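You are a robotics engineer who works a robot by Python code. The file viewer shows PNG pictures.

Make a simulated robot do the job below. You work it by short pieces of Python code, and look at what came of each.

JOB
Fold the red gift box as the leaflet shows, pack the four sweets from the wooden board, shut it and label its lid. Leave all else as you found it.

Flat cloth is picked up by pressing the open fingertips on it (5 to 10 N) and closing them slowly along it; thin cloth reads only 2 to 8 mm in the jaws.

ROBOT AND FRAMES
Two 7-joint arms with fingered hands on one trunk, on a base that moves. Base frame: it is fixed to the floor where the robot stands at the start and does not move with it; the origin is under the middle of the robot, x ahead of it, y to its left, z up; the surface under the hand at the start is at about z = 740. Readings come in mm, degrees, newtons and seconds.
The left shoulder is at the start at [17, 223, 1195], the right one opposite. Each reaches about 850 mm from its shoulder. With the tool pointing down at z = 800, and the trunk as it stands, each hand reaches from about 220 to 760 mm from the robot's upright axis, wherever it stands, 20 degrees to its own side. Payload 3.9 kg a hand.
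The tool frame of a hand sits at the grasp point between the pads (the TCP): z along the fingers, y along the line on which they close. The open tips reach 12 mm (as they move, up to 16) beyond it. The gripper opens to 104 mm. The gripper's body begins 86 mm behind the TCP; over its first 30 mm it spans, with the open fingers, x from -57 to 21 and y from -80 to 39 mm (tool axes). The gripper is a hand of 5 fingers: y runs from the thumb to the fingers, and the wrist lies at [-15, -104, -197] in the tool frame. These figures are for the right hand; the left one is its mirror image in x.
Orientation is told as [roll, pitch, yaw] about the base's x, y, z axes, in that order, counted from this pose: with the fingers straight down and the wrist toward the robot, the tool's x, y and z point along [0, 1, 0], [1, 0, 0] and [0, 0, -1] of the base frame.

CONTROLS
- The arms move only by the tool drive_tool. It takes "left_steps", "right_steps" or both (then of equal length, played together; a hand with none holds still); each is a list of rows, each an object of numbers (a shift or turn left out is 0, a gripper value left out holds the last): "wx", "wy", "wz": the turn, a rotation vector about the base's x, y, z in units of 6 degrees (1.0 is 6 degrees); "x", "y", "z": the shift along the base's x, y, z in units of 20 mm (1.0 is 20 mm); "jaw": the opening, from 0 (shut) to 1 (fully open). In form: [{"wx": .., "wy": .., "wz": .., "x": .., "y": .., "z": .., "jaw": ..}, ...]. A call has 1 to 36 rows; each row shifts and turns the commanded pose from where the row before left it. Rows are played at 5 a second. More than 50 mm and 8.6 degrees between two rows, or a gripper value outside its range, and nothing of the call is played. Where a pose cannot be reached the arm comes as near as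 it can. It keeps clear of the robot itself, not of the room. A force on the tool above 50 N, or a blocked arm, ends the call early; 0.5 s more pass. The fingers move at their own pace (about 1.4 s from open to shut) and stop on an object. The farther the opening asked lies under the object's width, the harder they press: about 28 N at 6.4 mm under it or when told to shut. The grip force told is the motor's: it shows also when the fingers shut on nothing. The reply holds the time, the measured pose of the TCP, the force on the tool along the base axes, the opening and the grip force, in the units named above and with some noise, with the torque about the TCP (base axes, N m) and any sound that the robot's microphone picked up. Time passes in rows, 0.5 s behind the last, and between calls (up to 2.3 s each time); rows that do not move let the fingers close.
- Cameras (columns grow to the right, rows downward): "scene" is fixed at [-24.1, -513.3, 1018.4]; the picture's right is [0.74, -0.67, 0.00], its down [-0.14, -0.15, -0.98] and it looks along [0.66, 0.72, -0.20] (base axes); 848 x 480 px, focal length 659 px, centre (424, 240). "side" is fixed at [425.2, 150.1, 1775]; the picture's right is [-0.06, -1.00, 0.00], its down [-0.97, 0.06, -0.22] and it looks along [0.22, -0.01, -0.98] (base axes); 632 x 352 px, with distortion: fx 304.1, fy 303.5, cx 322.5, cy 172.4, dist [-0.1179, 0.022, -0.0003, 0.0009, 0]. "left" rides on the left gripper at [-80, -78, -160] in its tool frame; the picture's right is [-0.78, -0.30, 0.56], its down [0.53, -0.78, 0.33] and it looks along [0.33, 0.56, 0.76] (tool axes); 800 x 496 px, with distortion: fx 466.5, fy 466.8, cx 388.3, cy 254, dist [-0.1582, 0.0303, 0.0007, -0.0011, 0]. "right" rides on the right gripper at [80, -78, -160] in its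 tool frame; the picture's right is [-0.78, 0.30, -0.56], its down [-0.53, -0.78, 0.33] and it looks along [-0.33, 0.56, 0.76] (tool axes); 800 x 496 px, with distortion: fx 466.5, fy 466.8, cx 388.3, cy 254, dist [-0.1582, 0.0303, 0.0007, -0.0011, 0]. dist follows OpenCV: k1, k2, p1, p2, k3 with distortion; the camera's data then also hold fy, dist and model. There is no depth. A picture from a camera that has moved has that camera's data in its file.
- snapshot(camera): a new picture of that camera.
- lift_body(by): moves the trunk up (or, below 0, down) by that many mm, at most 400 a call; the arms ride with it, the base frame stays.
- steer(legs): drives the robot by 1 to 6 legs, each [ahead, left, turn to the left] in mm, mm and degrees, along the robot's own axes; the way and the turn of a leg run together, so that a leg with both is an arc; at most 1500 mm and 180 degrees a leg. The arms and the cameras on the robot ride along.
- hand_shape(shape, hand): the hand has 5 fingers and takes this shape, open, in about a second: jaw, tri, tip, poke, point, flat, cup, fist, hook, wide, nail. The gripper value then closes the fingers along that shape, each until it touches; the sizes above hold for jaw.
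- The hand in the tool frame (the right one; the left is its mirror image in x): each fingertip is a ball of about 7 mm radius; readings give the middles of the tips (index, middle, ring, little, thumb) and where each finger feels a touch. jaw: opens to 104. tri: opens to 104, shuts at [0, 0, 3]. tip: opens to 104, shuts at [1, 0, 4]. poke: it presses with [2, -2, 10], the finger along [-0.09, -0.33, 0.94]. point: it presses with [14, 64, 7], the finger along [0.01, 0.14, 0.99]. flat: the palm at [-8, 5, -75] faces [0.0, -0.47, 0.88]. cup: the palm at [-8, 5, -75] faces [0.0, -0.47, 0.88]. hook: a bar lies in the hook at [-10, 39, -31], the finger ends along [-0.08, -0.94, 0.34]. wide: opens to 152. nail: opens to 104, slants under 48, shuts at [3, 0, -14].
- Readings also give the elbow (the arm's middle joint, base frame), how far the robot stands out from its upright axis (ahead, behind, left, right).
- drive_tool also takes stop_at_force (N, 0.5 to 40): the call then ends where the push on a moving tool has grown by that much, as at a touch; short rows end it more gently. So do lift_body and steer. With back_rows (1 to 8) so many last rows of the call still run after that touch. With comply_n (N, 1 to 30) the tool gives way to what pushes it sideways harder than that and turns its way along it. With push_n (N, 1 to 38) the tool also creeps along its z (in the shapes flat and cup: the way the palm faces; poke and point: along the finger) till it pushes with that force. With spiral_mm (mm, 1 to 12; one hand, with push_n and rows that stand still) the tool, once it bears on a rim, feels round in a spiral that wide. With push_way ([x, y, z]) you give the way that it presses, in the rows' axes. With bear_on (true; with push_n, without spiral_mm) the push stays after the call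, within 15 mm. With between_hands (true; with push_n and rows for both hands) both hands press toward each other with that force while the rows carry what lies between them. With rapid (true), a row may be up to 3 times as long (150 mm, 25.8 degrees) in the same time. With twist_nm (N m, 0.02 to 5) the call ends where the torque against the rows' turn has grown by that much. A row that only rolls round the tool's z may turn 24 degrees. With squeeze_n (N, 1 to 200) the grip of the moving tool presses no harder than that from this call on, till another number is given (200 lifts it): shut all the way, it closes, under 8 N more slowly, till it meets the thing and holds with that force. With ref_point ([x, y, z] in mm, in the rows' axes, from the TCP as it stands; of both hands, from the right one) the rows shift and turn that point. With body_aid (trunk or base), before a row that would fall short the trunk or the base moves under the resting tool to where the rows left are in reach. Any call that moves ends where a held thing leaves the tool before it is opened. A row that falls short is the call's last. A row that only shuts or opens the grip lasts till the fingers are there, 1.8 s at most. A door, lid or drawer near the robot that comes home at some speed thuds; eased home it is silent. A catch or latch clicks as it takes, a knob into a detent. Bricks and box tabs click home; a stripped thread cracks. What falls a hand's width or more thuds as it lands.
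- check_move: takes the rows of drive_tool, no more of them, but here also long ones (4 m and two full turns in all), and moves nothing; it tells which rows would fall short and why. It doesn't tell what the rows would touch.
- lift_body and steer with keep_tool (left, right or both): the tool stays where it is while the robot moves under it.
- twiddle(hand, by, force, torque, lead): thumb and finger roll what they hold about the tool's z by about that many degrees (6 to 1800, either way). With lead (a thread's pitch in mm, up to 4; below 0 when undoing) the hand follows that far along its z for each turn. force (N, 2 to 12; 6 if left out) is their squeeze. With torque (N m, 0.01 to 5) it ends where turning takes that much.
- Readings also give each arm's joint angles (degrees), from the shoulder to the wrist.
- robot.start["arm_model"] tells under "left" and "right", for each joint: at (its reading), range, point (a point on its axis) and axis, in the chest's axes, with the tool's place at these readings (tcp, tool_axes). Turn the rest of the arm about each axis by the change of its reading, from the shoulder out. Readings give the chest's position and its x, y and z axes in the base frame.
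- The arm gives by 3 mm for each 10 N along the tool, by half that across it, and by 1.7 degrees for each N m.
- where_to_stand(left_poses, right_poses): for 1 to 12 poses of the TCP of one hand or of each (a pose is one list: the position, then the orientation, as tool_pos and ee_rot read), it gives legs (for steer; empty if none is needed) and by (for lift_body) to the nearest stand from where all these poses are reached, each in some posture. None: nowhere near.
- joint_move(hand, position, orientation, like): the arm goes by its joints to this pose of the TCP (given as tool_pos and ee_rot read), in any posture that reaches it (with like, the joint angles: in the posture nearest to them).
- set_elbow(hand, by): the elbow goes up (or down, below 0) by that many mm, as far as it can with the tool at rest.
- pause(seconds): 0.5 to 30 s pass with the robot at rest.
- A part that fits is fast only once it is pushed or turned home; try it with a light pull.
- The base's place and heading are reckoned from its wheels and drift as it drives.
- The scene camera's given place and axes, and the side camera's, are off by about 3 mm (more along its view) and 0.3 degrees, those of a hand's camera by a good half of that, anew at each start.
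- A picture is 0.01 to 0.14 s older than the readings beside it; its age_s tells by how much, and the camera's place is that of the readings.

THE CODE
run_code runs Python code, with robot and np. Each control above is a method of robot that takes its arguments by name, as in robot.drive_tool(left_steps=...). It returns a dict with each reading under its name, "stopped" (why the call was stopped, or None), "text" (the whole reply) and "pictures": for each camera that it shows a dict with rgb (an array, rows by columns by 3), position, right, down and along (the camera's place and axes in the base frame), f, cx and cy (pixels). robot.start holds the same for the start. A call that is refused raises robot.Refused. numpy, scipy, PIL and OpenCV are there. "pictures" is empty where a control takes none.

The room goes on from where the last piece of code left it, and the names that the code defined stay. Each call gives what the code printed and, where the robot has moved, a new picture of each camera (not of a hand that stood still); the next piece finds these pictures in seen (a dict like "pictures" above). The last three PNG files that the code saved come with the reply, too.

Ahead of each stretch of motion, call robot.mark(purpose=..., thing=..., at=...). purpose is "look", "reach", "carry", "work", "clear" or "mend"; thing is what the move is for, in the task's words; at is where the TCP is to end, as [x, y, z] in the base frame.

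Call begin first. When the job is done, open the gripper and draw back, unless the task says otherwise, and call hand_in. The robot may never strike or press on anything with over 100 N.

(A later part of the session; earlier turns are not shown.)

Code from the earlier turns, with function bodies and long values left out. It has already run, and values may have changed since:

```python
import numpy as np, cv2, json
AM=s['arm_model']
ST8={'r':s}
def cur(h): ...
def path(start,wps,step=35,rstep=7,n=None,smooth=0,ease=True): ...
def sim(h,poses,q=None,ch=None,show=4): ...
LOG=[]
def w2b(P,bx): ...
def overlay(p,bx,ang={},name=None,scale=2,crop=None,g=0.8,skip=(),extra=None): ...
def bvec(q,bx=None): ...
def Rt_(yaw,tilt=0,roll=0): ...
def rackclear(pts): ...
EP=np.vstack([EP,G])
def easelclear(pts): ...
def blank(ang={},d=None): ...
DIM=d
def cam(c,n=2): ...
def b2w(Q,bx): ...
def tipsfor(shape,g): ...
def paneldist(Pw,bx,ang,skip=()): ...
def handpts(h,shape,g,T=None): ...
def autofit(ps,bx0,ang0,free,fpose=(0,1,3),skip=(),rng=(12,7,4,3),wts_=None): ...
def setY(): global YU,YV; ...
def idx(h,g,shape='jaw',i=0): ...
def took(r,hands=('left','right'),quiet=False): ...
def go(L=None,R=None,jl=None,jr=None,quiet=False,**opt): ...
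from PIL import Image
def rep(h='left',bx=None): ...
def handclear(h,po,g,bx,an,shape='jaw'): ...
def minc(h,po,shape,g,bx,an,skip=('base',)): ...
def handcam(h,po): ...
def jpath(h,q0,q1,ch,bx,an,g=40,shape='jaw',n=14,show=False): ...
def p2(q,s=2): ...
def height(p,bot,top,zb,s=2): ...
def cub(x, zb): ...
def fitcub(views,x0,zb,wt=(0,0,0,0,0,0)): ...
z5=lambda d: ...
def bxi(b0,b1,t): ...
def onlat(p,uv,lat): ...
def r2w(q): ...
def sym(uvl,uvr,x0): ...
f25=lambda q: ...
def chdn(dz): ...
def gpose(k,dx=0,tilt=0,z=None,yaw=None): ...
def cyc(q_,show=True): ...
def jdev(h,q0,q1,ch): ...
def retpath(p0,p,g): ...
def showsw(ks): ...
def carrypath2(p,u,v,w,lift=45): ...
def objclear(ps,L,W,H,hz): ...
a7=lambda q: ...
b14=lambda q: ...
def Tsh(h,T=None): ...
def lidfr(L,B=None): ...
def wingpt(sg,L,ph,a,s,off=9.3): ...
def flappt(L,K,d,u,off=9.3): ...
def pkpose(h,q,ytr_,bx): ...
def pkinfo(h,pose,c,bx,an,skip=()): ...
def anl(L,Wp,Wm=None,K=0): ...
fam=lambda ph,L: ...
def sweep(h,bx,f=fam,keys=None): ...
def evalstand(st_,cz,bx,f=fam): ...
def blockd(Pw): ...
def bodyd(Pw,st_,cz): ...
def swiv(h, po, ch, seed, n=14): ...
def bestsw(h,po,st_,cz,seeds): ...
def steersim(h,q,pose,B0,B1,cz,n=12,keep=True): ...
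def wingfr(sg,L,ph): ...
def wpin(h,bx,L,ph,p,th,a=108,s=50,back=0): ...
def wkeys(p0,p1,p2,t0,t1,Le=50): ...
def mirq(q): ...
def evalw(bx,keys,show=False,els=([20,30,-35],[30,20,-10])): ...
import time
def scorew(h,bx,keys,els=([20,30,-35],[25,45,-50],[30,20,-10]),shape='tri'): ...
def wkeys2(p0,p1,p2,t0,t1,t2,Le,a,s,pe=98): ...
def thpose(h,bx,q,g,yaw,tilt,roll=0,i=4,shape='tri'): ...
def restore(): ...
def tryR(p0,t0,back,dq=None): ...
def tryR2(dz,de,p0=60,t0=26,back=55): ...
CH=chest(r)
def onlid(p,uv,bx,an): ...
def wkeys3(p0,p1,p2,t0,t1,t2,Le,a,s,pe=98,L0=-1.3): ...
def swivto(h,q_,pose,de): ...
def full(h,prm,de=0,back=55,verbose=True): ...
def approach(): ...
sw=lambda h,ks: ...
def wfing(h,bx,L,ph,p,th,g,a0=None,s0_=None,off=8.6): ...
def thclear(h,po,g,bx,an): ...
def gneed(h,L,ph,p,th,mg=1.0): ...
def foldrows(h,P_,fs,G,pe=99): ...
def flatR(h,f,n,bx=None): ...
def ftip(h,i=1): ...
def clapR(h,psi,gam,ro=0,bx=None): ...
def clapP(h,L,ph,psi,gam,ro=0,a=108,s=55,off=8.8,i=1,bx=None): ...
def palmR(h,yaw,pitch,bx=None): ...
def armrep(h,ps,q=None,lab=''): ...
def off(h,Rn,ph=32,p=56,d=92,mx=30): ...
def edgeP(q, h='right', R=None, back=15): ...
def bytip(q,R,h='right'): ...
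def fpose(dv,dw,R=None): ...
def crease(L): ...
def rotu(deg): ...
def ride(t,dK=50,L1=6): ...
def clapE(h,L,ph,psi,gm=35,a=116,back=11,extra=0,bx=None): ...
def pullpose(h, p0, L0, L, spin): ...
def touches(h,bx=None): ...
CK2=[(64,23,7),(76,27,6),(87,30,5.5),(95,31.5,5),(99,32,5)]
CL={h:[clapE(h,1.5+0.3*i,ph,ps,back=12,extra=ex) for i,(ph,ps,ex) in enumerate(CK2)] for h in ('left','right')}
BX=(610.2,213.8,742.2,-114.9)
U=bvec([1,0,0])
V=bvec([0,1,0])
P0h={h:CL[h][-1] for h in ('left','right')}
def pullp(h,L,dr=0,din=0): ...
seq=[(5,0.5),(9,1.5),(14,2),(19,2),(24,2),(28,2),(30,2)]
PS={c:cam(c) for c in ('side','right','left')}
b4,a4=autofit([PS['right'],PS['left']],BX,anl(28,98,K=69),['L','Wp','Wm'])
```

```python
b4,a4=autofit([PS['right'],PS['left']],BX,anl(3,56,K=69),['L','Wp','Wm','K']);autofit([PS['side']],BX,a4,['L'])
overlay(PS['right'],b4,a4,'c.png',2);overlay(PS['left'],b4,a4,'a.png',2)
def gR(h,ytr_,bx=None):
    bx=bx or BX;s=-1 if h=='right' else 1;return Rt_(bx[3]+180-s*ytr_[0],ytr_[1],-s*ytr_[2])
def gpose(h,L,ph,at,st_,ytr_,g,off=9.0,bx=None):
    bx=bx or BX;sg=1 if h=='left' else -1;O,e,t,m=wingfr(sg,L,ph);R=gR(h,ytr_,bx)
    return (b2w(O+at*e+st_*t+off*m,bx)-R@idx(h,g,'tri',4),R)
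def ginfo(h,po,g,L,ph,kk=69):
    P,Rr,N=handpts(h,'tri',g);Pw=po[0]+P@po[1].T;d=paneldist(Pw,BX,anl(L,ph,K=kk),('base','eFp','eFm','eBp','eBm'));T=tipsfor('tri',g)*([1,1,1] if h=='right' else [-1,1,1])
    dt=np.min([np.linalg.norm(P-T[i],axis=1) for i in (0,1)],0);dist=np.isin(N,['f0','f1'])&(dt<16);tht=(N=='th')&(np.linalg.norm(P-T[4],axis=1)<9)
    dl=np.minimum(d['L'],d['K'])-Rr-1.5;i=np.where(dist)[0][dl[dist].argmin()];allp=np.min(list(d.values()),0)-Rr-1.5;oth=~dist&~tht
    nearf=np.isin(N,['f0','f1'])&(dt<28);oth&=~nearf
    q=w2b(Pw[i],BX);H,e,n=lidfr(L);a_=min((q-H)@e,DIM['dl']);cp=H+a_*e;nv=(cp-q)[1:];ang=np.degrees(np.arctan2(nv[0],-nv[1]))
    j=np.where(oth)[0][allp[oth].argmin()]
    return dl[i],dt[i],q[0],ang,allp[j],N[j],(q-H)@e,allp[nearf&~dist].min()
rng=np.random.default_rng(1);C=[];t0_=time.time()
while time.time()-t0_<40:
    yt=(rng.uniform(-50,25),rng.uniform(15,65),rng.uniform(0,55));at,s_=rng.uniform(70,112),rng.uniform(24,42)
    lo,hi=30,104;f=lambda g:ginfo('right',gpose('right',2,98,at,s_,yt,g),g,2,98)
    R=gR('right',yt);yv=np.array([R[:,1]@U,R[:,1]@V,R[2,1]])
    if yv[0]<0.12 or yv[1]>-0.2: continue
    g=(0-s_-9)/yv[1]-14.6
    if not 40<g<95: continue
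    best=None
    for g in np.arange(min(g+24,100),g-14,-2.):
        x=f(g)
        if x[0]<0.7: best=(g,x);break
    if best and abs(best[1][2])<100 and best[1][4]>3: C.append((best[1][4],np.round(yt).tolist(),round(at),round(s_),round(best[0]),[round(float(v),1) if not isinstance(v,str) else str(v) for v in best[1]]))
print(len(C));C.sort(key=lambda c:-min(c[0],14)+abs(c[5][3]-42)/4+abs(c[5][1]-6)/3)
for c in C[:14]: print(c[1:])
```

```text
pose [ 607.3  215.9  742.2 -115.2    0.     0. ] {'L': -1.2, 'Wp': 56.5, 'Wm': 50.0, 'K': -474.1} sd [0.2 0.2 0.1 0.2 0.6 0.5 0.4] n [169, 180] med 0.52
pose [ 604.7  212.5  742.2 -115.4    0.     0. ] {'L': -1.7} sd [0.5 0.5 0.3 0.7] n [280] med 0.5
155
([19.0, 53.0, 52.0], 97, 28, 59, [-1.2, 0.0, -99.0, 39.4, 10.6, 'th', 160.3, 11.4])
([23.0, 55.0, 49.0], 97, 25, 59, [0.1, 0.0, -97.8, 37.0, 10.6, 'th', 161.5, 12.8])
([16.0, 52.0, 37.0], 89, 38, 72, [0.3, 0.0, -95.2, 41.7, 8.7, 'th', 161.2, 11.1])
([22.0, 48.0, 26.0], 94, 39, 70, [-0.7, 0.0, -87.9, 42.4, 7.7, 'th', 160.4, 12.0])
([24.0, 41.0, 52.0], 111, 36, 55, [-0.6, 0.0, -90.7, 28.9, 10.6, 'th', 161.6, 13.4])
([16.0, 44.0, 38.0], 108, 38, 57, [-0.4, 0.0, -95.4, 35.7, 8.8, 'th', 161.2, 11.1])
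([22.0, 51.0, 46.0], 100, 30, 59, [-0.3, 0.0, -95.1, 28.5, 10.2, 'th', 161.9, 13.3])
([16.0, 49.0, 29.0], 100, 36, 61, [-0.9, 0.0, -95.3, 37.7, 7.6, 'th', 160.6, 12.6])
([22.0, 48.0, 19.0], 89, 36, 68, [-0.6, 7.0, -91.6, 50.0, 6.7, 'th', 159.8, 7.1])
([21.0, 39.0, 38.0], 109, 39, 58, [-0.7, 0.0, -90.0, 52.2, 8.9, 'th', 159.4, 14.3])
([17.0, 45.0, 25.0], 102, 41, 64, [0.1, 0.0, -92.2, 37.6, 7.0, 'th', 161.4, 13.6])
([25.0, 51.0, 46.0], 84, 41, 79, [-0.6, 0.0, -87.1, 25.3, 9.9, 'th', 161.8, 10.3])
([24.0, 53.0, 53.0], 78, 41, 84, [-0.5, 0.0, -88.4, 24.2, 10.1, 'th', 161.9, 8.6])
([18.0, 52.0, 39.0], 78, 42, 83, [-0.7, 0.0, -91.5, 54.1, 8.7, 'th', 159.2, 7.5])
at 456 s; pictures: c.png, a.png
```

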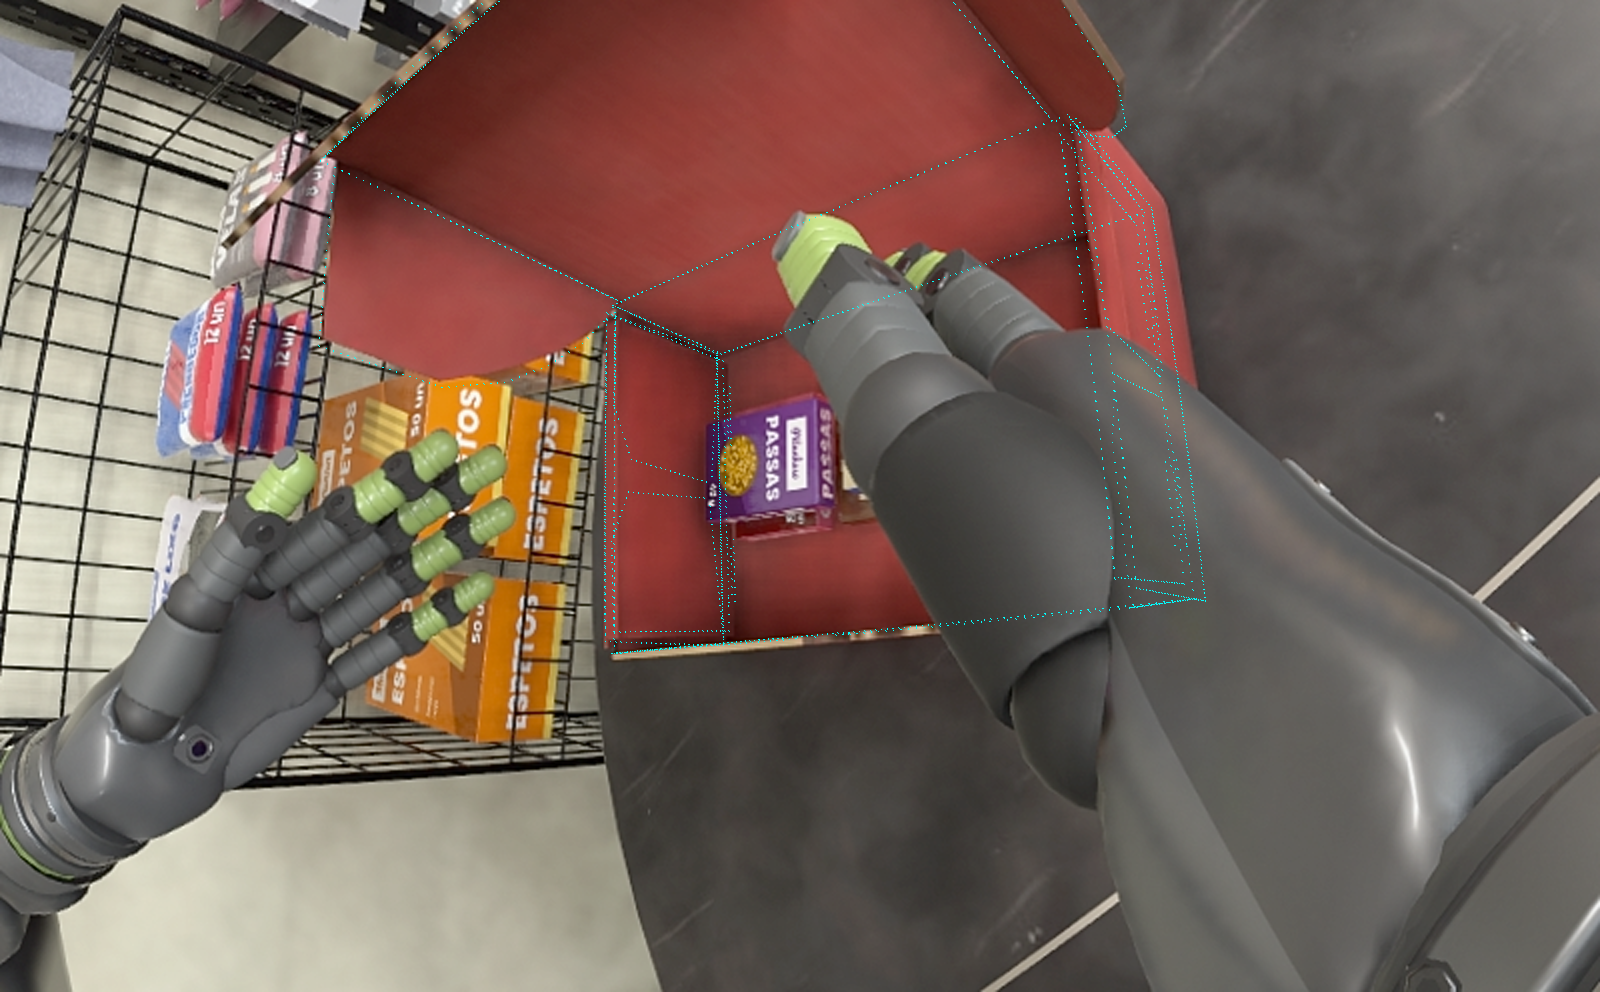

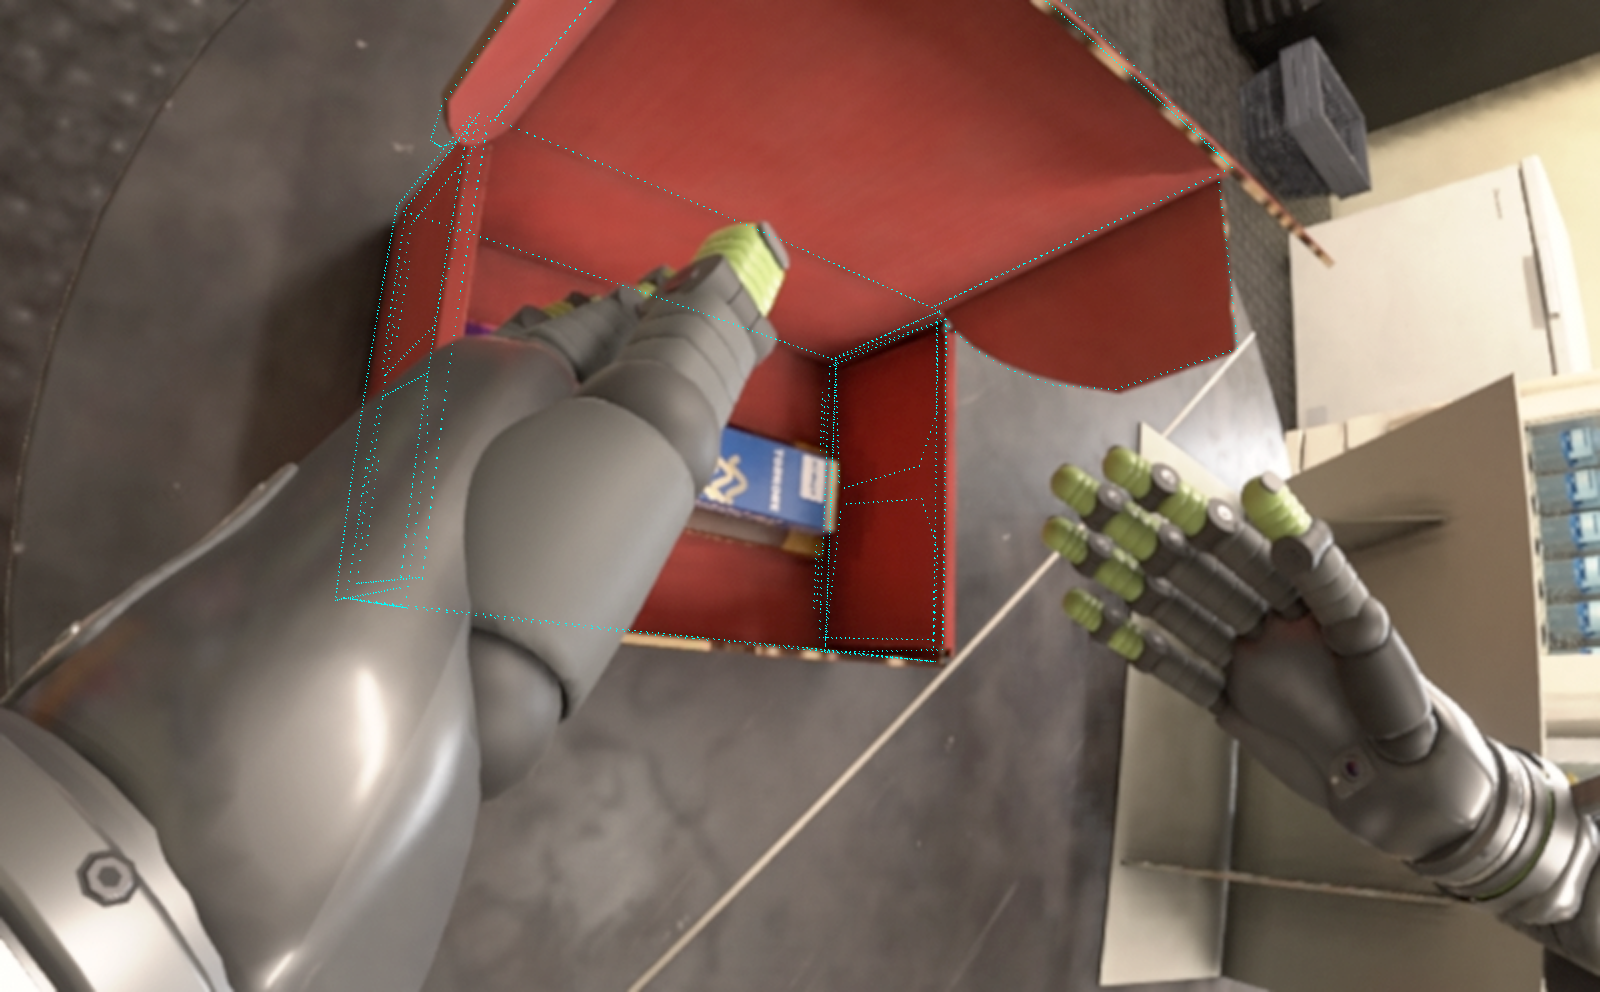

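```python
BX=(608.8,214.8,742.2,-115.1);setY();U=bvec([1,0,0]);V=bvec([0,1,0])
def ginfo(h,po,g,L,ph,kk=69):
    P,Rr,N=handpts(h,'tri',g);Pw=po[0]+P@po[1].T;d=paneldist(Pw,BX,anl(L,ph,K=kk),('base','eFp','eFm','eBp','eBm'));T=tipsfor('tri',g)*([1,1,1] if h=='right' else [-1,1,1])
    dt=np.min([np.linalg.norm(P-T[i],axis=1) for i in (0,1)],0);fi=np.isin(N,['f0','f1']);dist=fi&(dt<24)
    dl=np.minimum(d['L'],d['K'])-Rr-1.5;i=np.where(dist)[0][dl[dist].argmin()];allp=np.min(list(d.values()),0)-Rr-1.5
    dth=np.linalg.norm(P-T[4],axis=1);oth=~(fi&(dt<36))&~((N=='th')&(dth<25))
    q=w2b(Pw[i],BX);H,e,n=lidfr(L);a_=min((q-H)@e,DIM['dl']);cp=H+a_*e;nv=(cp-q)[1:];ang=np.degrees(np.arctan2(nv[0],-nv[1]))
    j=np.where(oth)[0][allp[oth].argmin()];k=min(d,key=lambda k:d[k][j])
    return dl[i],dt[i],q[0],ang,allp[j],str(N[j])+'/'+k,allp[(N=='th')&(dth>10)&(dth<25)].min(),str(N[i])
C=[];t0_=time.time()
while time.time()-t0_<50:
    yt=(rng.uniform(0,45),rng.uniform(30,65),rng.uniform(0,45));at,s_=rng.uniform(80,112),rng.uniform(22,40)
    f=lambda g:ginfo('right',gpose('right',0,98,at,s_,yt,g),g,0,98)
    R=gR('right',yt);yv=np.array([R[:,1]@U,R[:,1]@V,R[2,1]])
    g=(163-at)/yv[2]-14.6;sb=s_+yv[1]*(g+14.6)
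    if not(45<g<100 and -32<sb<-8) : continue
    best=None
    for g in np.arange(min(g+6,102),g-22,-1.5):
        x=f(g)
        if x[0]<0.7: best=(g,x);break
    if best and abs(best[1][2])<104 and best[1][4]>2 and best[1][1]>=6: C.append((best[1][4],np.round(yt).tolist(),round(at),round(s_),round(best[0]),[round(float(v),1) if not isinstance(v,str) else v for v in best[1]]))
print(len(C));C.sort(key=lambda c:-min(c[0],12)+abs(c[5][3]-45)/5+abs(c[5][1]-10)/3-min(c[5][6],6)/2)
for c in C[:14]: print(c[1:])
```

```text
7
([23.0, 46.0, 9.0], 88, 38, 72, [-0.3, 7.0, -87.4, 48.6, 12.3, 'th/Wm', 4.9, 'f0'])
([27.0, 49.0, 17.0], 82, 33, 76, [0.4, 6.9, -85.9, 56.3, 12.6, 'f0/K', 6.7, 'f0'])
([31.0, 50.0, 16.0], 81, 28, 76, [0.7, 6.9, -83.7, 61.4, 12.5, 'f0/K', 7.1, 'f0'])
([17.0, 50.0, 6.0], 95, 23, 53, [-0.6, 10.7, -98.9, 60.9, 10.4, 'th/Wm', 4.1, 'f0'])
([25.0, 47.0, 0.0], 86, 40, 77, [-0.4, 6.9, -82.9, 46.0, 7.6, 'palm/K', 3.4, 'f0'])
([14.0, 50.0, 13.0], 81, 37, 74, [-0.2, 6.9, -96.2, 63.5, 10.2, 'f0/K', 4.5, 'f0'])
([14.0, 51.0, 5.0], 86, 37, 72, [-0.4, 7.0, -96.3, 39.6, 7.7, 'th/Wm', 3.0, 'f0'])
at 456 s; pictures: none, as the robot has not moved
```

View /workdir/runs/start0/leaf.png

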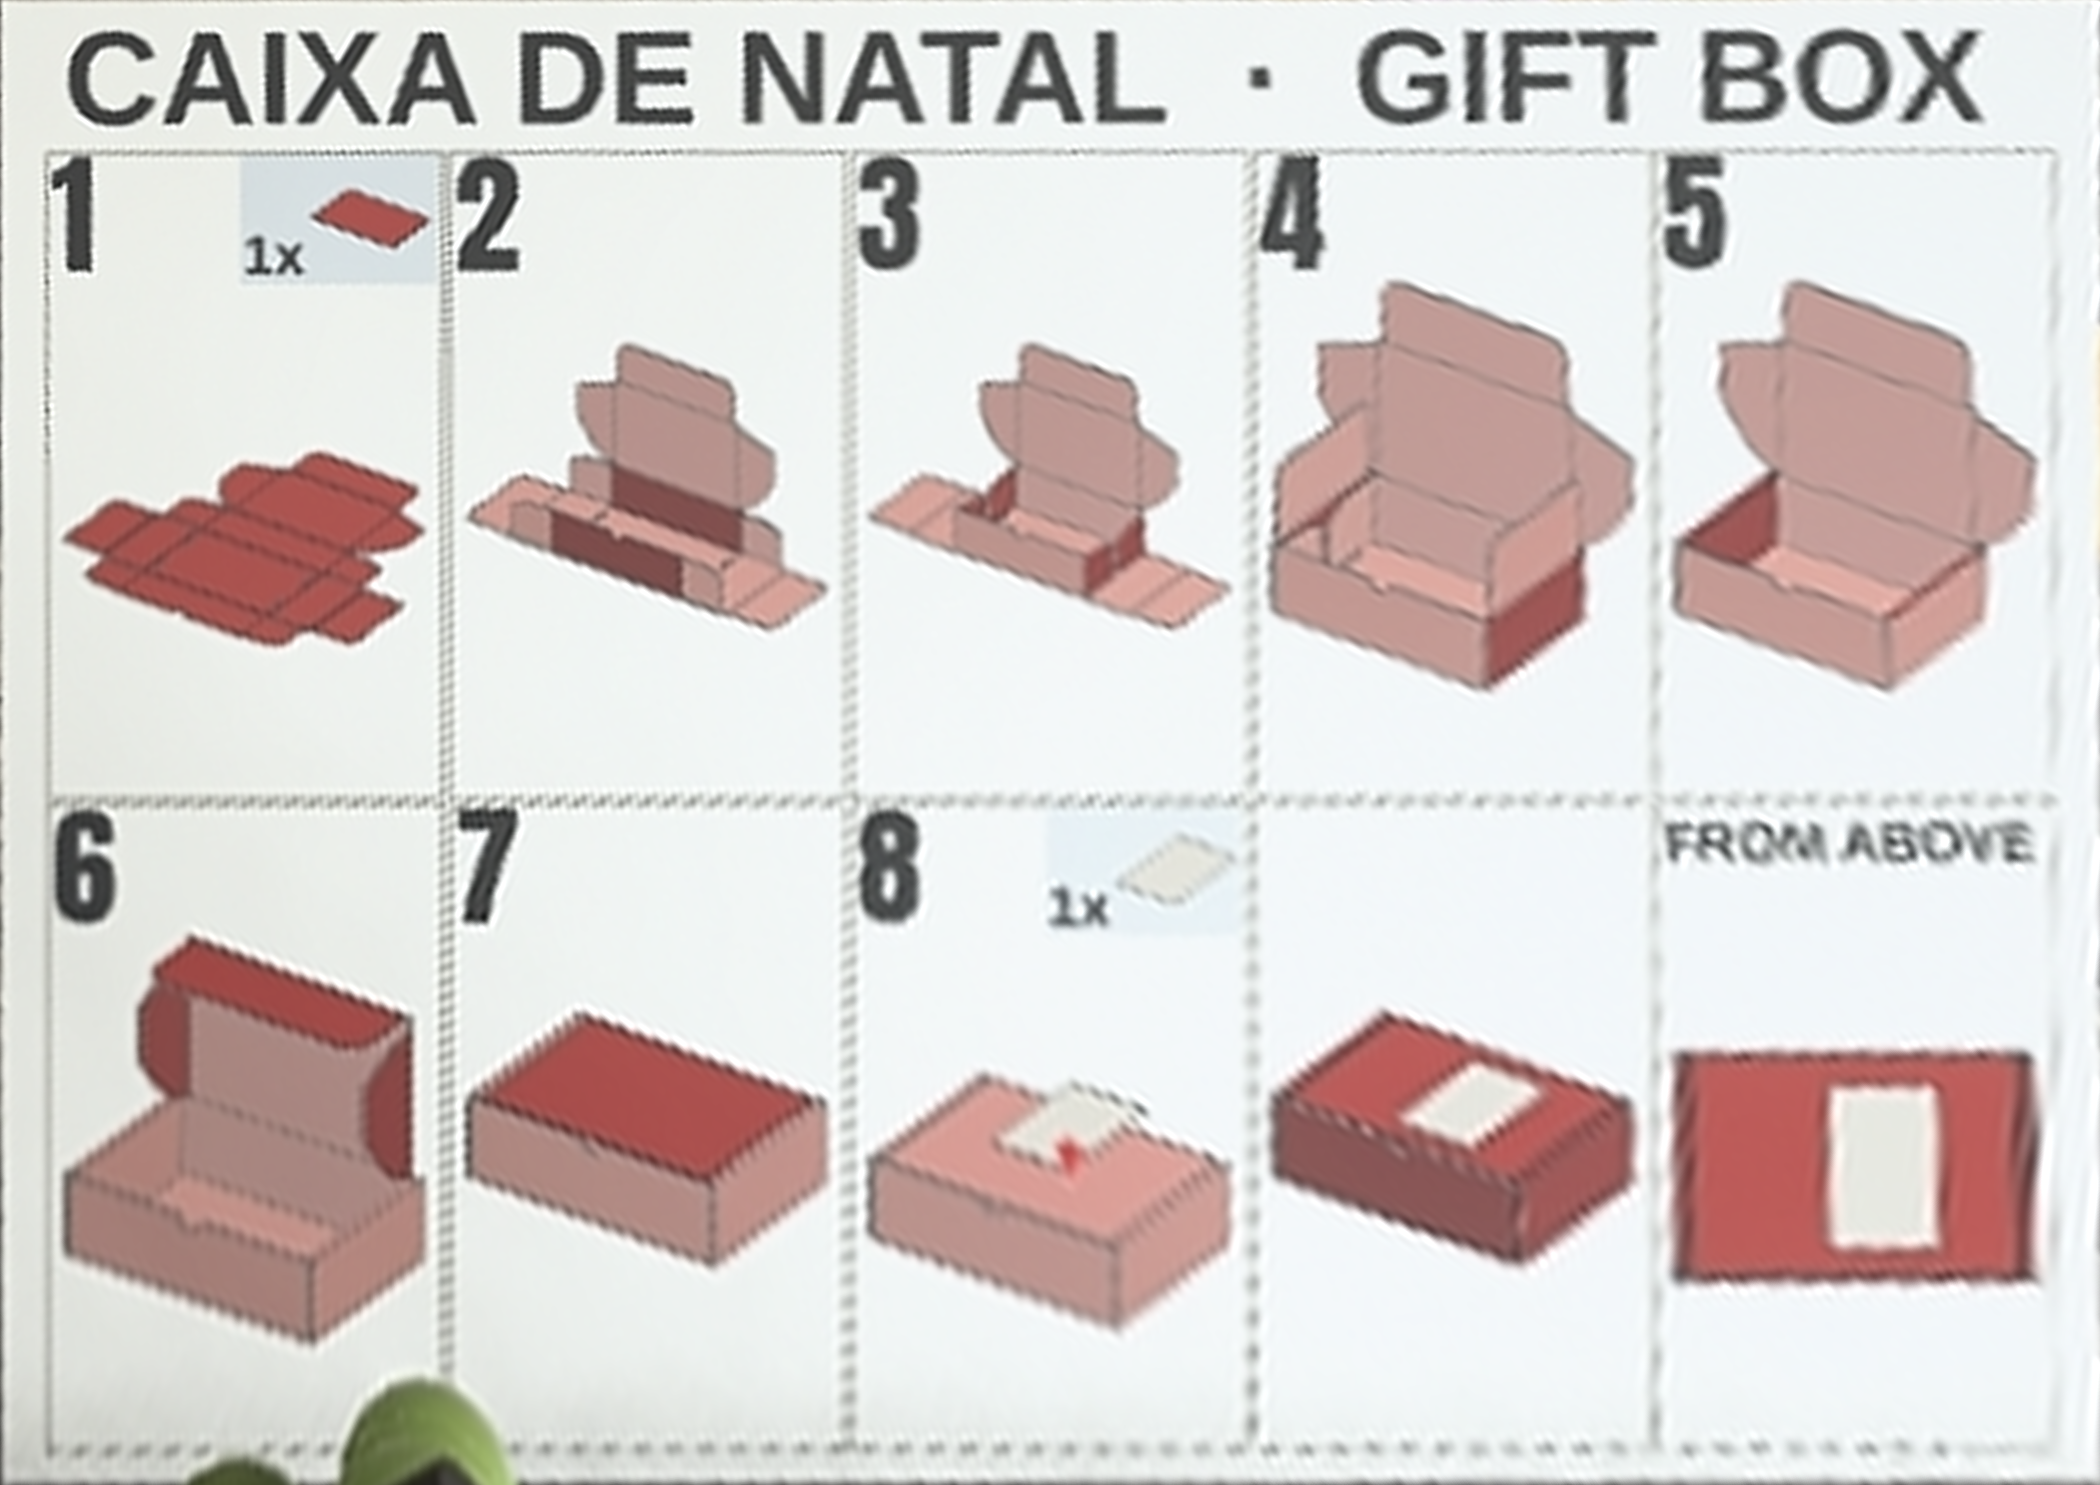

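```python
import inspect
ps={c:cam(c) for c in ['scene','side','left','right']}
an=anl(-1,54,54,69)
a=overlay(ps['scene'],BX,an,scale=3,crop=(300,100,700,400)); Image.fromarray(a).save('a.png')
b=overlay(ps['side'],BX,an,scale=5,crop=(200,60,420,240)); Image.fromarray(b).save('b.png')
c=np.hstack([overlay(ps['left'],BX,an,scale=1),overlay(ps['right'],BX,an,scale=1)]); Image.fromarray(c).save('c.png')
```

```text
at 456 s; pictures: a.png, b.png, c.png
```

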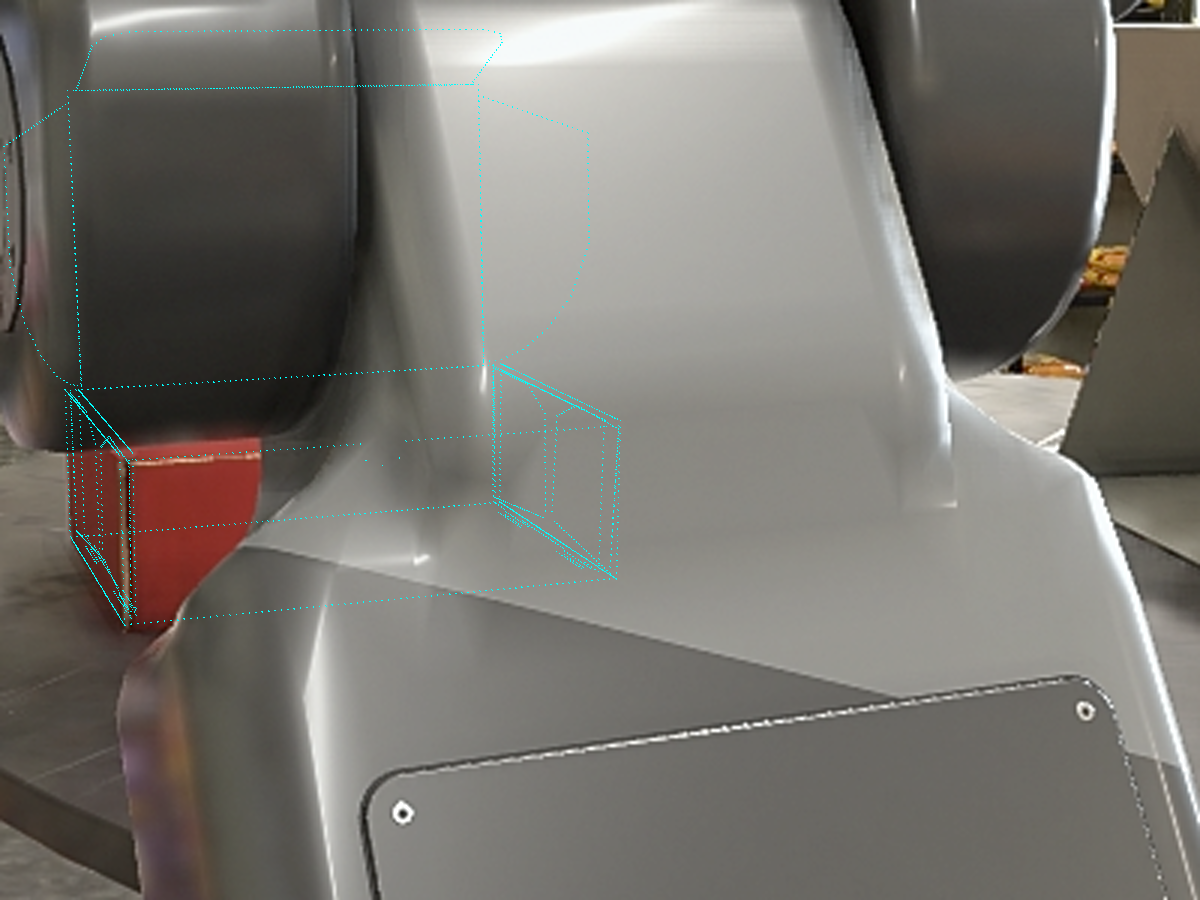

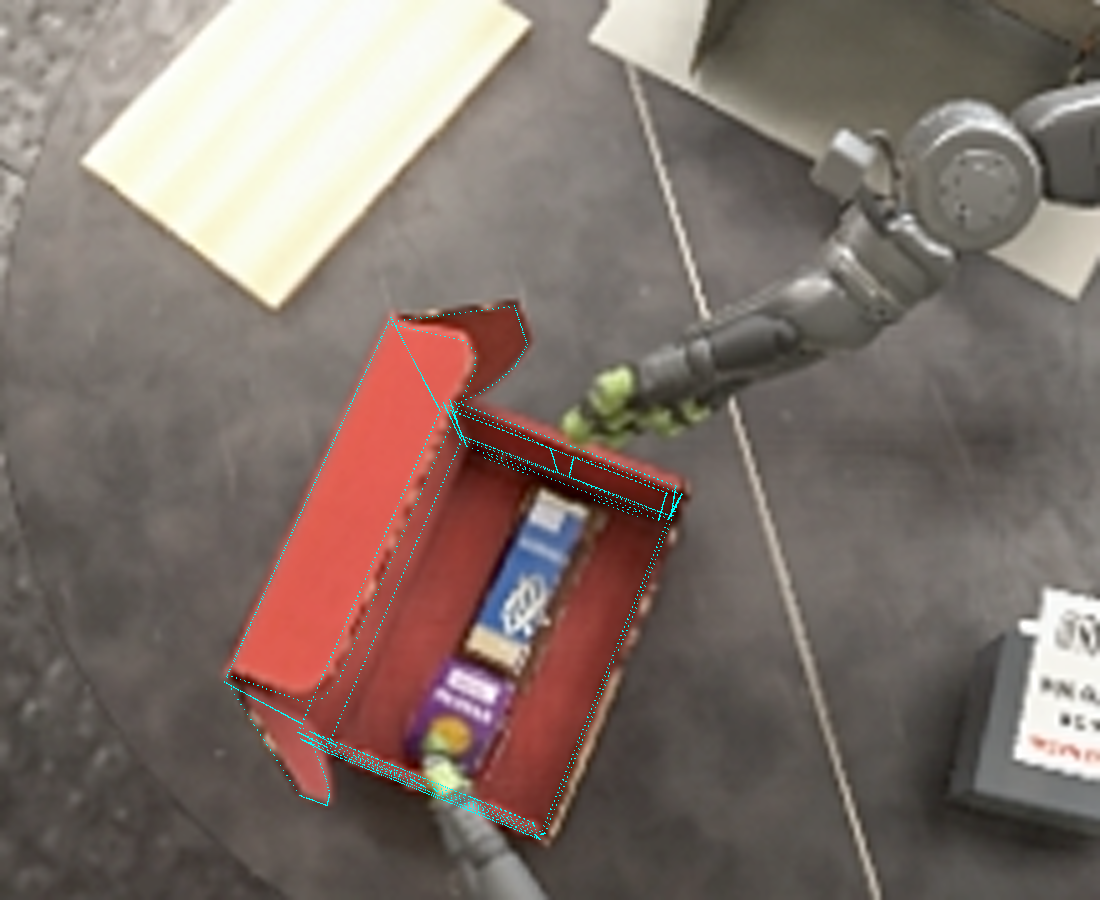

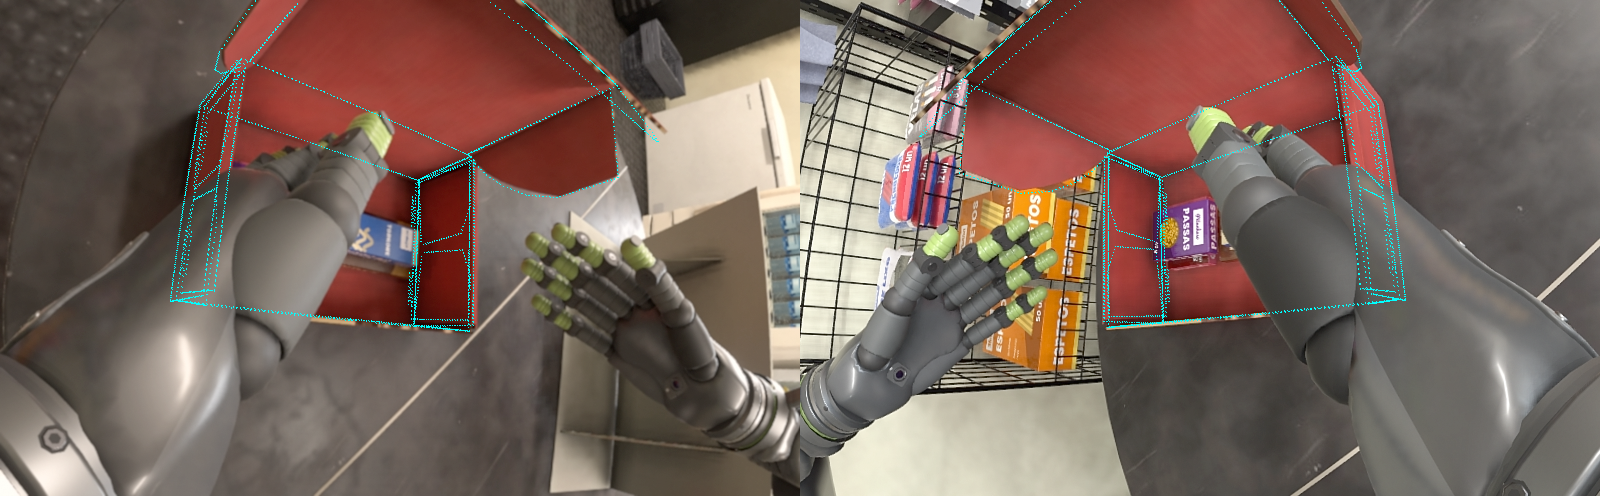

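```python
print(type(LOG),len(LOG)); x=LOG[-1]; print(type(x), (list(x.keys())[:60] if isinstance(x,dict) else [type(y) for y in x]))
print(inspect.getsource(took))
print(blank(anl(0,0,0,0))[0].keys())
pl=blank(anl(0,0,0,0))[0]
for k in pl:
    if k.startswith('W') or k in('K','L'): print(k,pl[k].round(1).tolist())
```

```text
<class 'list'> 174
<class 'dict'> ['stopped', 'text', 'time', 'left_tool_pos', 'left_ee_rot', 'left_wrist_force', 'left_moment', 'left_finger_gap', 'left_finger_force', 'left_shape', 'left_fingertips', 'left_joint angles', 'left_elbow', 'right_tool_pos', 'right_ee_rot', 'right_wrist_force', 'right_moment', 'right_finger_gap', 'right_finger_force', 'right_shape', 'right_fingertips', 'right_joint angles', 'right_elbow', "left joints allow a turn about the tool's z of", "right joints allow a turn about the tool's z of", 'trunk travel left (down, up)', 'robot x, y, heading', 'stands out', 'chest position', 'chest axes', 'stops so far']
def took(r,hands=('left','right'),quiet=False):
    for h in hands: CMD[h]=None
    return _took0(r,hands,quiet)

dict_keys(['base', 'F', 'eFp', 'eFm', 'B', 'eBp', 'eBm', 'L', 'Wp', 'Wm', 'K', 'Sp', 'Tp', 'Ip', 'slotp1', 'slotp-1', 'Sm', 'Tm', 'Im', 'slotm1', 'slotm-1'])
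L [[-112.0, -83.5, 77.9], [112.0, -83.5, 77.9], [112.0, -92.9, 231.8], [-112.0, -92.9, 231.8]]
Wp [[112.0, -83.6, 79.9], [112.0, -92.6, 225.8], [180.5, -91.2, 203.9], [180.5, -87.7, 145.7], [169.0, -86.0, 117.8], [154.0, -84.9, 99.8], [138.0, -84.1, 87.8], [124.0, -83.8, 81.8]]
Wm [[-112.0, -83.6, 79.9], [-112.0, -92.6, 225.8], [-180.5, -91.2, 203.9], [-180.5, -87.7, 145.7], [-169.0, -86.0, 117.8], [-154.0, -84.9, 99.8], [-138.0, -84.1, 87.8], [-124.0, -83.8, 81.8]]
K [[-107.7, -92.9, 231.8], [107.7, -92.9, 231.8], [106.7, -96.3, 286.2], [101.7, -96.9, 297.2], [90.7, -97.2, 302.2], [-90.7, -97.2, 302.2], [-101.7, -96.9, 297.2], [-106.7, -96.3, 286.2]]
at 456 s; pictures: none, as the robot has not moved
```

```python
from scipy.optimize import brentq
import itertools,time
def gp(h,L,ph,at,st_,ytr_,g,kf=1.0,bx=None):
    bx=bx or BX;sg=1 if h=='left' else -1;O,e,t,m=wingfr(sg,L,ph);R=rotu(kf*(L+1))@gR(h,ytr_,bx)
    return (b2w(O+at*e+st_*t+9.0*m,bx)-R@idx(h,g,'tri',4),R)
t0=time.time();C=[]
for ytr in itertools.product((15,22,30),(0,12,24,36),(15,30,45,60,75)):
    for at,st_ in ((85,45),(100,45)):
        f=lambda g:ginfo('left',gp('left',-1,98,at,st_,ytr,g),g,-1,98)[0]
        gs=np.arange(104,30,-6);v=[f(g) for g in gs];j=[i for i in range(len(gs)-1) if v[i]>0>=v[i+1]]
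        if not j: continue
        j=j[0];g=gs[j]+(gs[j+1]-gs[j])*v[j]/(v[j]-v[j+1]);po=gp('left',-1,98,at,st_,ytr,g);inf=ginfo('left',po,g,-1,98)
        if inf[4]<3: continue
        C.append((ytr,at,st_,round(g),inf))
print(time.time()-t0,len(C))
for c in C:
    if c[2]==45 and c[1]==100: print(c[:4],np.round(c[4][1:5]),c[4][5],round(c[4][6]),c[4][7])
```

```text
24.438032865524292 107
((15, 0, 15), 100, 45, 44) [ 0. 92. 95.  5.] thbase/K 3 f0
((15, 0, 30), 100, 45, 44) [ 0. 92. 95. 12.] f0/L 5 f0
((15, 0, 45), 100, 45, 44) [ 0. 93. 95. 17.] f0/Wp 8 f0
((15, 0, 60), 100, 45, 44) [ 0. 95. 95. 20.] f0/Wp 9 f0
((15, 0, 75), 100, 45, 43) [ 0. 97. 95. 23.] f0/Wp 11 f0
((15, 12, 15), 100, 45, 47) [ 0. 91. 95.  5.] f0/L 3 f0
((15, 12, 30), 100, 45, 47) [ 0. 92. 95.  7.] f0/L 6 f0
((15, 12, 45), 100, 45, 48) [ 0. 93. 95. 11.] f0/L 8 f0
((15, 12, 60), 100, 45, 48) [ 0. 95. 95. 16.] f0/Wp 10 f0
((15, 12, 75), 100, 45, 47) [ 0. 97. 95. 21.] f0/Wp 11 f0
((15, 24, 15), 100, 45, 53) [ 0. 91. 95.  6.] f0/K 4 f0
((15, 24, 30), 100, 45, 54) [ 0. 92. 95.  7.] f0/L 7 f0
((15, 24, 45), 100, 45, 54) [ 0. 93. 95.  9.] f0/L 9 f0
((15, 24, 60), 100, 45, 55) [ 0. 94. 95. 12.] f0/L 10 f0
((15, 24, 75), 100, 45, 55) [ 0. 96. 95. 18.] f0/L 11 f0
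((15, 36, 15), 100, 45, 65) [ 5. 92. 76. 11.] th/Wp 5 f0
((15, 36, 30), 100, 45, 65) [ 0. 91. 94. 18.] th/Wp 7 f0
((15, 36, 45), 100, 45, 66) [ 0. 93. 83. 19.] f0/L 9 f0
((15, 36, 60), 100, 45, 66) [ 0. 94. 74. 19.] f0/L 11 f0
((15, 36, 75), 100, 45, 66) [ 0. 96. 69. 20.] f0/L 11 f0
((22, 0, 15), 100, 45, 48) [ 0. 84. 95.  4.] thbase/K 3 f0
((22, 0, 30), 100, 45, 48) [ 0. 85. 95. 13.] f0/K 5 f0
((22, 0, 45), 100, 45, 47) [ 0. 86. 95. 19.] f0/L 8 f0
((22, 0, 60), 100, 45, 47) [ 0. 87. 95. 21.] f0/L 9 f0
((22, 0, 75), 100, 45, 46) [ 0. 89. 95. 21.] f2/L 11 f0
((22, 12, 15), 100, 45, 51) [ 0. 83. 95.  5.] f0/K 4 f0
((22, 12, 30), 100, 45, 51) [ 0. 84. 95.  9.] f0/L 6 f0
((22, 12, 45), 100, 45, 51) [ 0. 85. 95. 12.] f0/L 8 f0
((22, 12, 60), 100, 45, 51) [ 0. 87. 95. 17.] f0/L 10 f0
((22, 12, 75), 100, 45, 50) [ 0. 89. 95. 21.] f2/L 11 f0
((22, 24, 15), 100, 45, 57) [ 0. 83. 94.  8.] f0/K 5 f0
((22, 24, 30), 100, 45, 58) [ 0. 84. 95.  9.] f0/K 7 f0
((22, 24, 45), 100, 45, 58) [ 0. 85. 95. 11.] f0/K 9 f0
((22, 24, 60), 100, 45, 58) [ 0. 86. 95. 13.] f0/L 10 f0
((22, 24, 75), 100, 45, 58) [ 0. 88. 95. 17.] f0/L 11 f0
((22, 36, 15), 100, 45, 69) [ 0. 82. 94. 13.] th/Wp 5 f0
((22, 36, 30), 100, 45, 69) [ 0. 83. 79. 18.] f2/L 8 f0
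((22, 36, 45), 100, 45, 70) [ 0. 84. 69. 20.] f1/L 9 f0
((22, 36, 60), 100, 45, 69) [ 0. 86. 62. 19.] f0/L 11 f0
((22, 36, 75), 100, 45, 69) [ 0. 88. 58. 19.] f0/L 11 f0
((30, 0, 30), 100, 45, 53) [ 0. 74. 94. 11.] f2/L 5 f0
((30, 0, 45), 100, 45, 53) [ 0. 76. 95. 16.] f2/L 7 f0
((30, 0, 60), 100, 45, 52) [ 0. 77. 95. 17.] f2/L 9 f0
((30, 0, 75), 100, 45, 51) [ 0. 79. 95. 15.] f2/L 10 f0
((30, 12, 15), 100, 45, 57) [ 0. 73. 95.  4.] f2/L 4 f0
((30, 12, 30), 100, 45, 57) [ 0. 74. 95.  9.] f0/K 6 f0
((30, 12, 45), 100, 45, 57) [ 0. 75. 95. 14.] f0/L 8 f0
((30, 12, 60), 100, 45, 56) [ 0. 77. 95. 17.] f2/L 10 f0
((30, 12, 75), 100, 45, 55) [ 0. 79. 95. 15.] f2/L 10 f0
((30, 24, 15), 100, 45, 64) [ 0. 72. 94.  4.] f2/L 5 f0
((30, 24, 30), 100, 45, 64) [ 0. 73. 95. 11.] f2/Wp 7 f0
((30, 24, 45), 100, 45, 65) [ 0. 74. 95. 14.] f0/K 9 f0
((30, 24, 60), 100, 45, 64) [ 0. 76. 95. 16.] f0/K 10 f0
((30, 24, 75), 100, 45, 64) [ 0. 78. 95. 15.] f2/L 10 f0
((30, 36, 15), 100, 45, 75) [ 0. 72. 69. 11.] f2/L 6 f0
((30, 36, 30), 100, 45, 75) [ 0. 73. 57. 11.] f2/L 8 f0
((30, 36, 45), 100, 45, 74) [ 0. 75. 48. 14.] f2/L 9 f0
((30, 36, 60), 100, 45, 73) [ 0. 77. 43. 16.] f2/L 10 f0
((30, 36, 75), 100, 45, 72) [ 0. 79. 41. 15.] f2/Wp 10 f0
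at 456 s; pictures: none, as the robot has not moved
```

```python
def armm(h,ps,q=None):
    o=sim(h,ps,q=q,ch=CH,show=0);rg=np.array(AM[h]['range'])
    m=[np.minimum(x[0]-rg[:,0],rg[:,1]-x[0]) for x in o];mm=np.min(m,0)
    return dict(err=round(max(x[1] for x in o)),ea=round(max(x[2] for x in o)),mar=round(mm.min()),j=int(mm.argmin())+1,q6=round(min(abs(x[0][5]) for x in o)),easel=round(min(easelclear(x[3]) for x in o)),rack=round(min(rackclear(x[3]) for x in o)),q=o[-1][0].round().astype(int).tolist()),o
def trial(h,ytr,at,st_,g,kf=1.0):
    sg=1 if h=='left' else -1
    g0=gp(h,-1,98,at,st_,ytr,g);pre=(g0[0]+sg*U*55-V*12,g0[1])
    ps=path(cur(h),[pre,g0],step=40,rstep=8);n0=len(ps)
    ps+=[gp(h,L,98,at,st_,ytr,g,kf) for L in (7,15,23,31,39,47,53)]
    d,o=armm(h,ps);d['q0']=o[n0-1][0].round().astype(int).tolist()
    d['hc']=np.round(np.min([handclear(h,p,g,BX,anl(-1,54,K=69),'tri')[0] for p in ps[n0-3:]]))
    d['he']=round(min(np.linalg.norm((p[0]+handpts(h,'tri',g)[0][::4]@p[1].T)[:,None]-EP[None],axis=2).min() for p in ps[n0-3::2]))
    return d
t0=time.time()
for c in C:
    if c[1]==100 and c[0][0]==22 and c[0][2] in (30,45,60) and c[0][1] in (0,12,24,36):
        for h in ('left','right'): print(c[0],c[3],h[0],*[f'{k}={v}' for k,v in trial(h,c[0],c[1],c[2],c[3]).items()])
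print(time.time()-t0);print(AM['left']['range'],AM['right']['range'])
```

```text
(22, 0, 30) 48 l err=0 ea=0 mar=33 j=4 q6=1 easel=670 rack=152 q=[9, 19, -42, 93, -2, -1, 24] q0=[51, 18, -56, 72, 65, -51, 21] hc=198 he=553
(22, 0, 30) 48 r err=0 ea=0 mar=35 j=4 q6=17 easel=98 rack=779 q=[-10, 25, 0, 94, 116, -31, -92] q0=[38, 43, -35, 77, 83, -58, -2] hc=594 he=182
(22, 0, 45) 47 l err=0 ea=0 mar=34 j=4 q6=13 easel=709 rack=151 q=[9, 15, -31, 85, 110, -24, -82] q0=[47, 17, -49, 65, 84, -49, 7] hc=151 he=553
(22, 0, 45) 47 r err=0 ea=0 mar=36 j=4 q6=37 easel=92 rack=792 q=[-2, 26, 2, 83, 119, -50, -86] q0=[37, 39, -29, 65, 98, -63, -11] hc=595 he=151
(22, 0, 60) 47 l err=0 ea=0 mar=33 j=2 q6=41 easel=714 rack=154 q=[14, 10, -21, 73, 112, -47, -80] q0=[44, 13, -41, 53, 99, -54, -7] hc=117 he=554
(22, 0, 60) 47 r err=0 ea=0 mar=30 j=4 q6=38 easel=86 rack=792 q=[8, 27, 0, 68, 123, -67, -83] q0=[38, 34, -25, 50, 109, -71, -19] hc=596 he=119
(22, 12, 30) 51 l err=0 ea=0 mar=33 j=4 q6=2 easel=681 rack=148 q=[10, 21, -45, 86, 11, 17, 8] q0=[46, 22, -56, 79, 62, -39, 19] hc=186 he=549
(22, 12, 30) 51 r err=0 ea=0 mar=34 j=4 q6=28 easel=96 rack=791 q=[-8, 16, 9, 87, 123, -49, -110] q0=[29, 44, -29, 82, 88, -48, -11] hc=593 he=169
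(22, 12, 45) 51 l err=0 ea=0 mar=30 j=2 q6=25 easel=710 rack=150 q=[6, 7, -18, 79, 117, -41, -104] q0=[42, 19, -47, 69, 88, -40, -4] hc=142 he=549
(22, 12, 45) 51 r err=0 ea=0 mar=35 j=4 q6=36 easel=89 rack=792 q=[0, 21, 7, 76, 124, -63, -101] q0=[30, 38, -22, 69, 103, -58, -23] hc=594 he=134
(22, 12, 60) 51 l err=0 ea=0 mar=29 j=2 q6=38 easel=712 rack=156 q=[14, 6, -17, 66, 118, -58, -97] q0=[40, 12, -36, 55, 105, -51, -22] hc=114 he=550
(22, 12, 60) 51 r err=0 ea=0 mar=32 j=4 q6=37 easel=84 rack=792 q=[11, 24, 2, 60, 126, -78, -96] q0=[35, 32, -19, 51, 114, -70, -31] hc=596 he=112
(22, 24, 30) 58 l err=0 ea=0 mar=32 j=4 q6=4 easel=690 rack=141 q=[17, 24, -56, 78, 23, 36, -3] q0=[43, 25, -57, 83, 61, -25, 15] hc=174 he=544
(22, 24, 30) 58 r err=0 ea=0 mar=34 j=4 q6=34 easel=91 rack=785 q=[-4, 12, 14, 77, 128, -65, -123] q0=[21, 42, -21, 84, 95, -41, -26] hc=592 he=153
(22, 24, 45) 58 l err=0 ea=0 mar=26 j=2 q6=30 easel=709 rack=150 q=[7, 3, -13, 71, 122, -56, -120] q0=[37, 19, -43, 71, 97, -35, -23] hc=136 he=545
(22, 24, 45) 58 r err=0 ea=0 mar=35 j=4 q6=35 easel=87 rack=789 q=[4, 18, 10, 67, 128, -76, -113] q0=[25, 35, -15, 69, 109, -56, -38] hc=594 he=122
(22, 24, 60) 58 l err=0 ea=0 mar=27 j=2 q6=33 easel=711 rack=160 q=[17, 4, -14, 58, 122, -69, -111] q0=[37, 11, -31, 55, 111, -52, -39] hc=113 he=546
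(22, 24, 60) 58 r err=0 ea=0 mar=26 j=6 q6=36 easel=85 rack=790 q=[15, 22, 3, 52, 128, -89, -108] q0=[32, 30, -13, 49, 118, -72, -44] hc=595 he=111
(22, 36, 30) 69 l err=0 ea=0 mar=32 j=4 q6=3 easel=697 rack=137 q=[39, 25, -96, 68, 55, 65, -21] q0=[60, 32, -92, 84, 111, 10, -19] hc=167 he=544
(22, 36, 30) 69 r err=0 ea=0 mar=32 j=5 q6=34 easel=89 rack=778 q=[1, 11, 17, 67, 132, -80, -133] q0=[15, 36, -11, 84, 104, -40, -45] hc=592 he=138
(22, 36, 45) 70 l err=0 ea=0 mar=24 j=2 q6=24 easel=708 rack=154 q=[11, 1, -10, 62, 126, -70, -132] q0=[31, 15, -35, 71, 108, -35, -45] hc=133 he=549
(22, 36, 45) 70 r err=0 ea=0 mar=26 j=6 q6=35 easel=87 rack=785 q=[8, 17, 12, 57, 130, -89, -124] q0=[22, 31, -7, 68, 115, -59, -52] hc=593 he=116
(22, 36, 60) 69 l err=0 ea=0 mar=26 j=2 q6=29 easel=709 rack=158 q=[21, 3, -13, 50, 124, -81, -123] q0=[35, 8, -25, 52, 118, -56, -56] hc=111 he=554
(22, 36, 60) 69 r err=0 ea=0 mar=14 j=6 q6=35 easel=86 rack=786 q=[20, 22, 3, 42, 128, -101, -120] q0=[32, 27, -8, 46, 122, -76, -57] hc=595 he=116
7.427999496459961
[[-66.0, 170.0], [-23.0, 147.0], [-147.0, 147.0], [2.0, 144.0], [-164.0, 164.0], [-115.0, 115.0], [-172.0, 172.0]] [[-66.0, 170.0], [-23.0, 147.0], [-147.0, 147.0], [2.0, 144.0], [-164.0, 164.0], [-115.0, 115.0], [-172.0, 172.0]]
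at 456 s; pictures: none, as the robot has not moved
```

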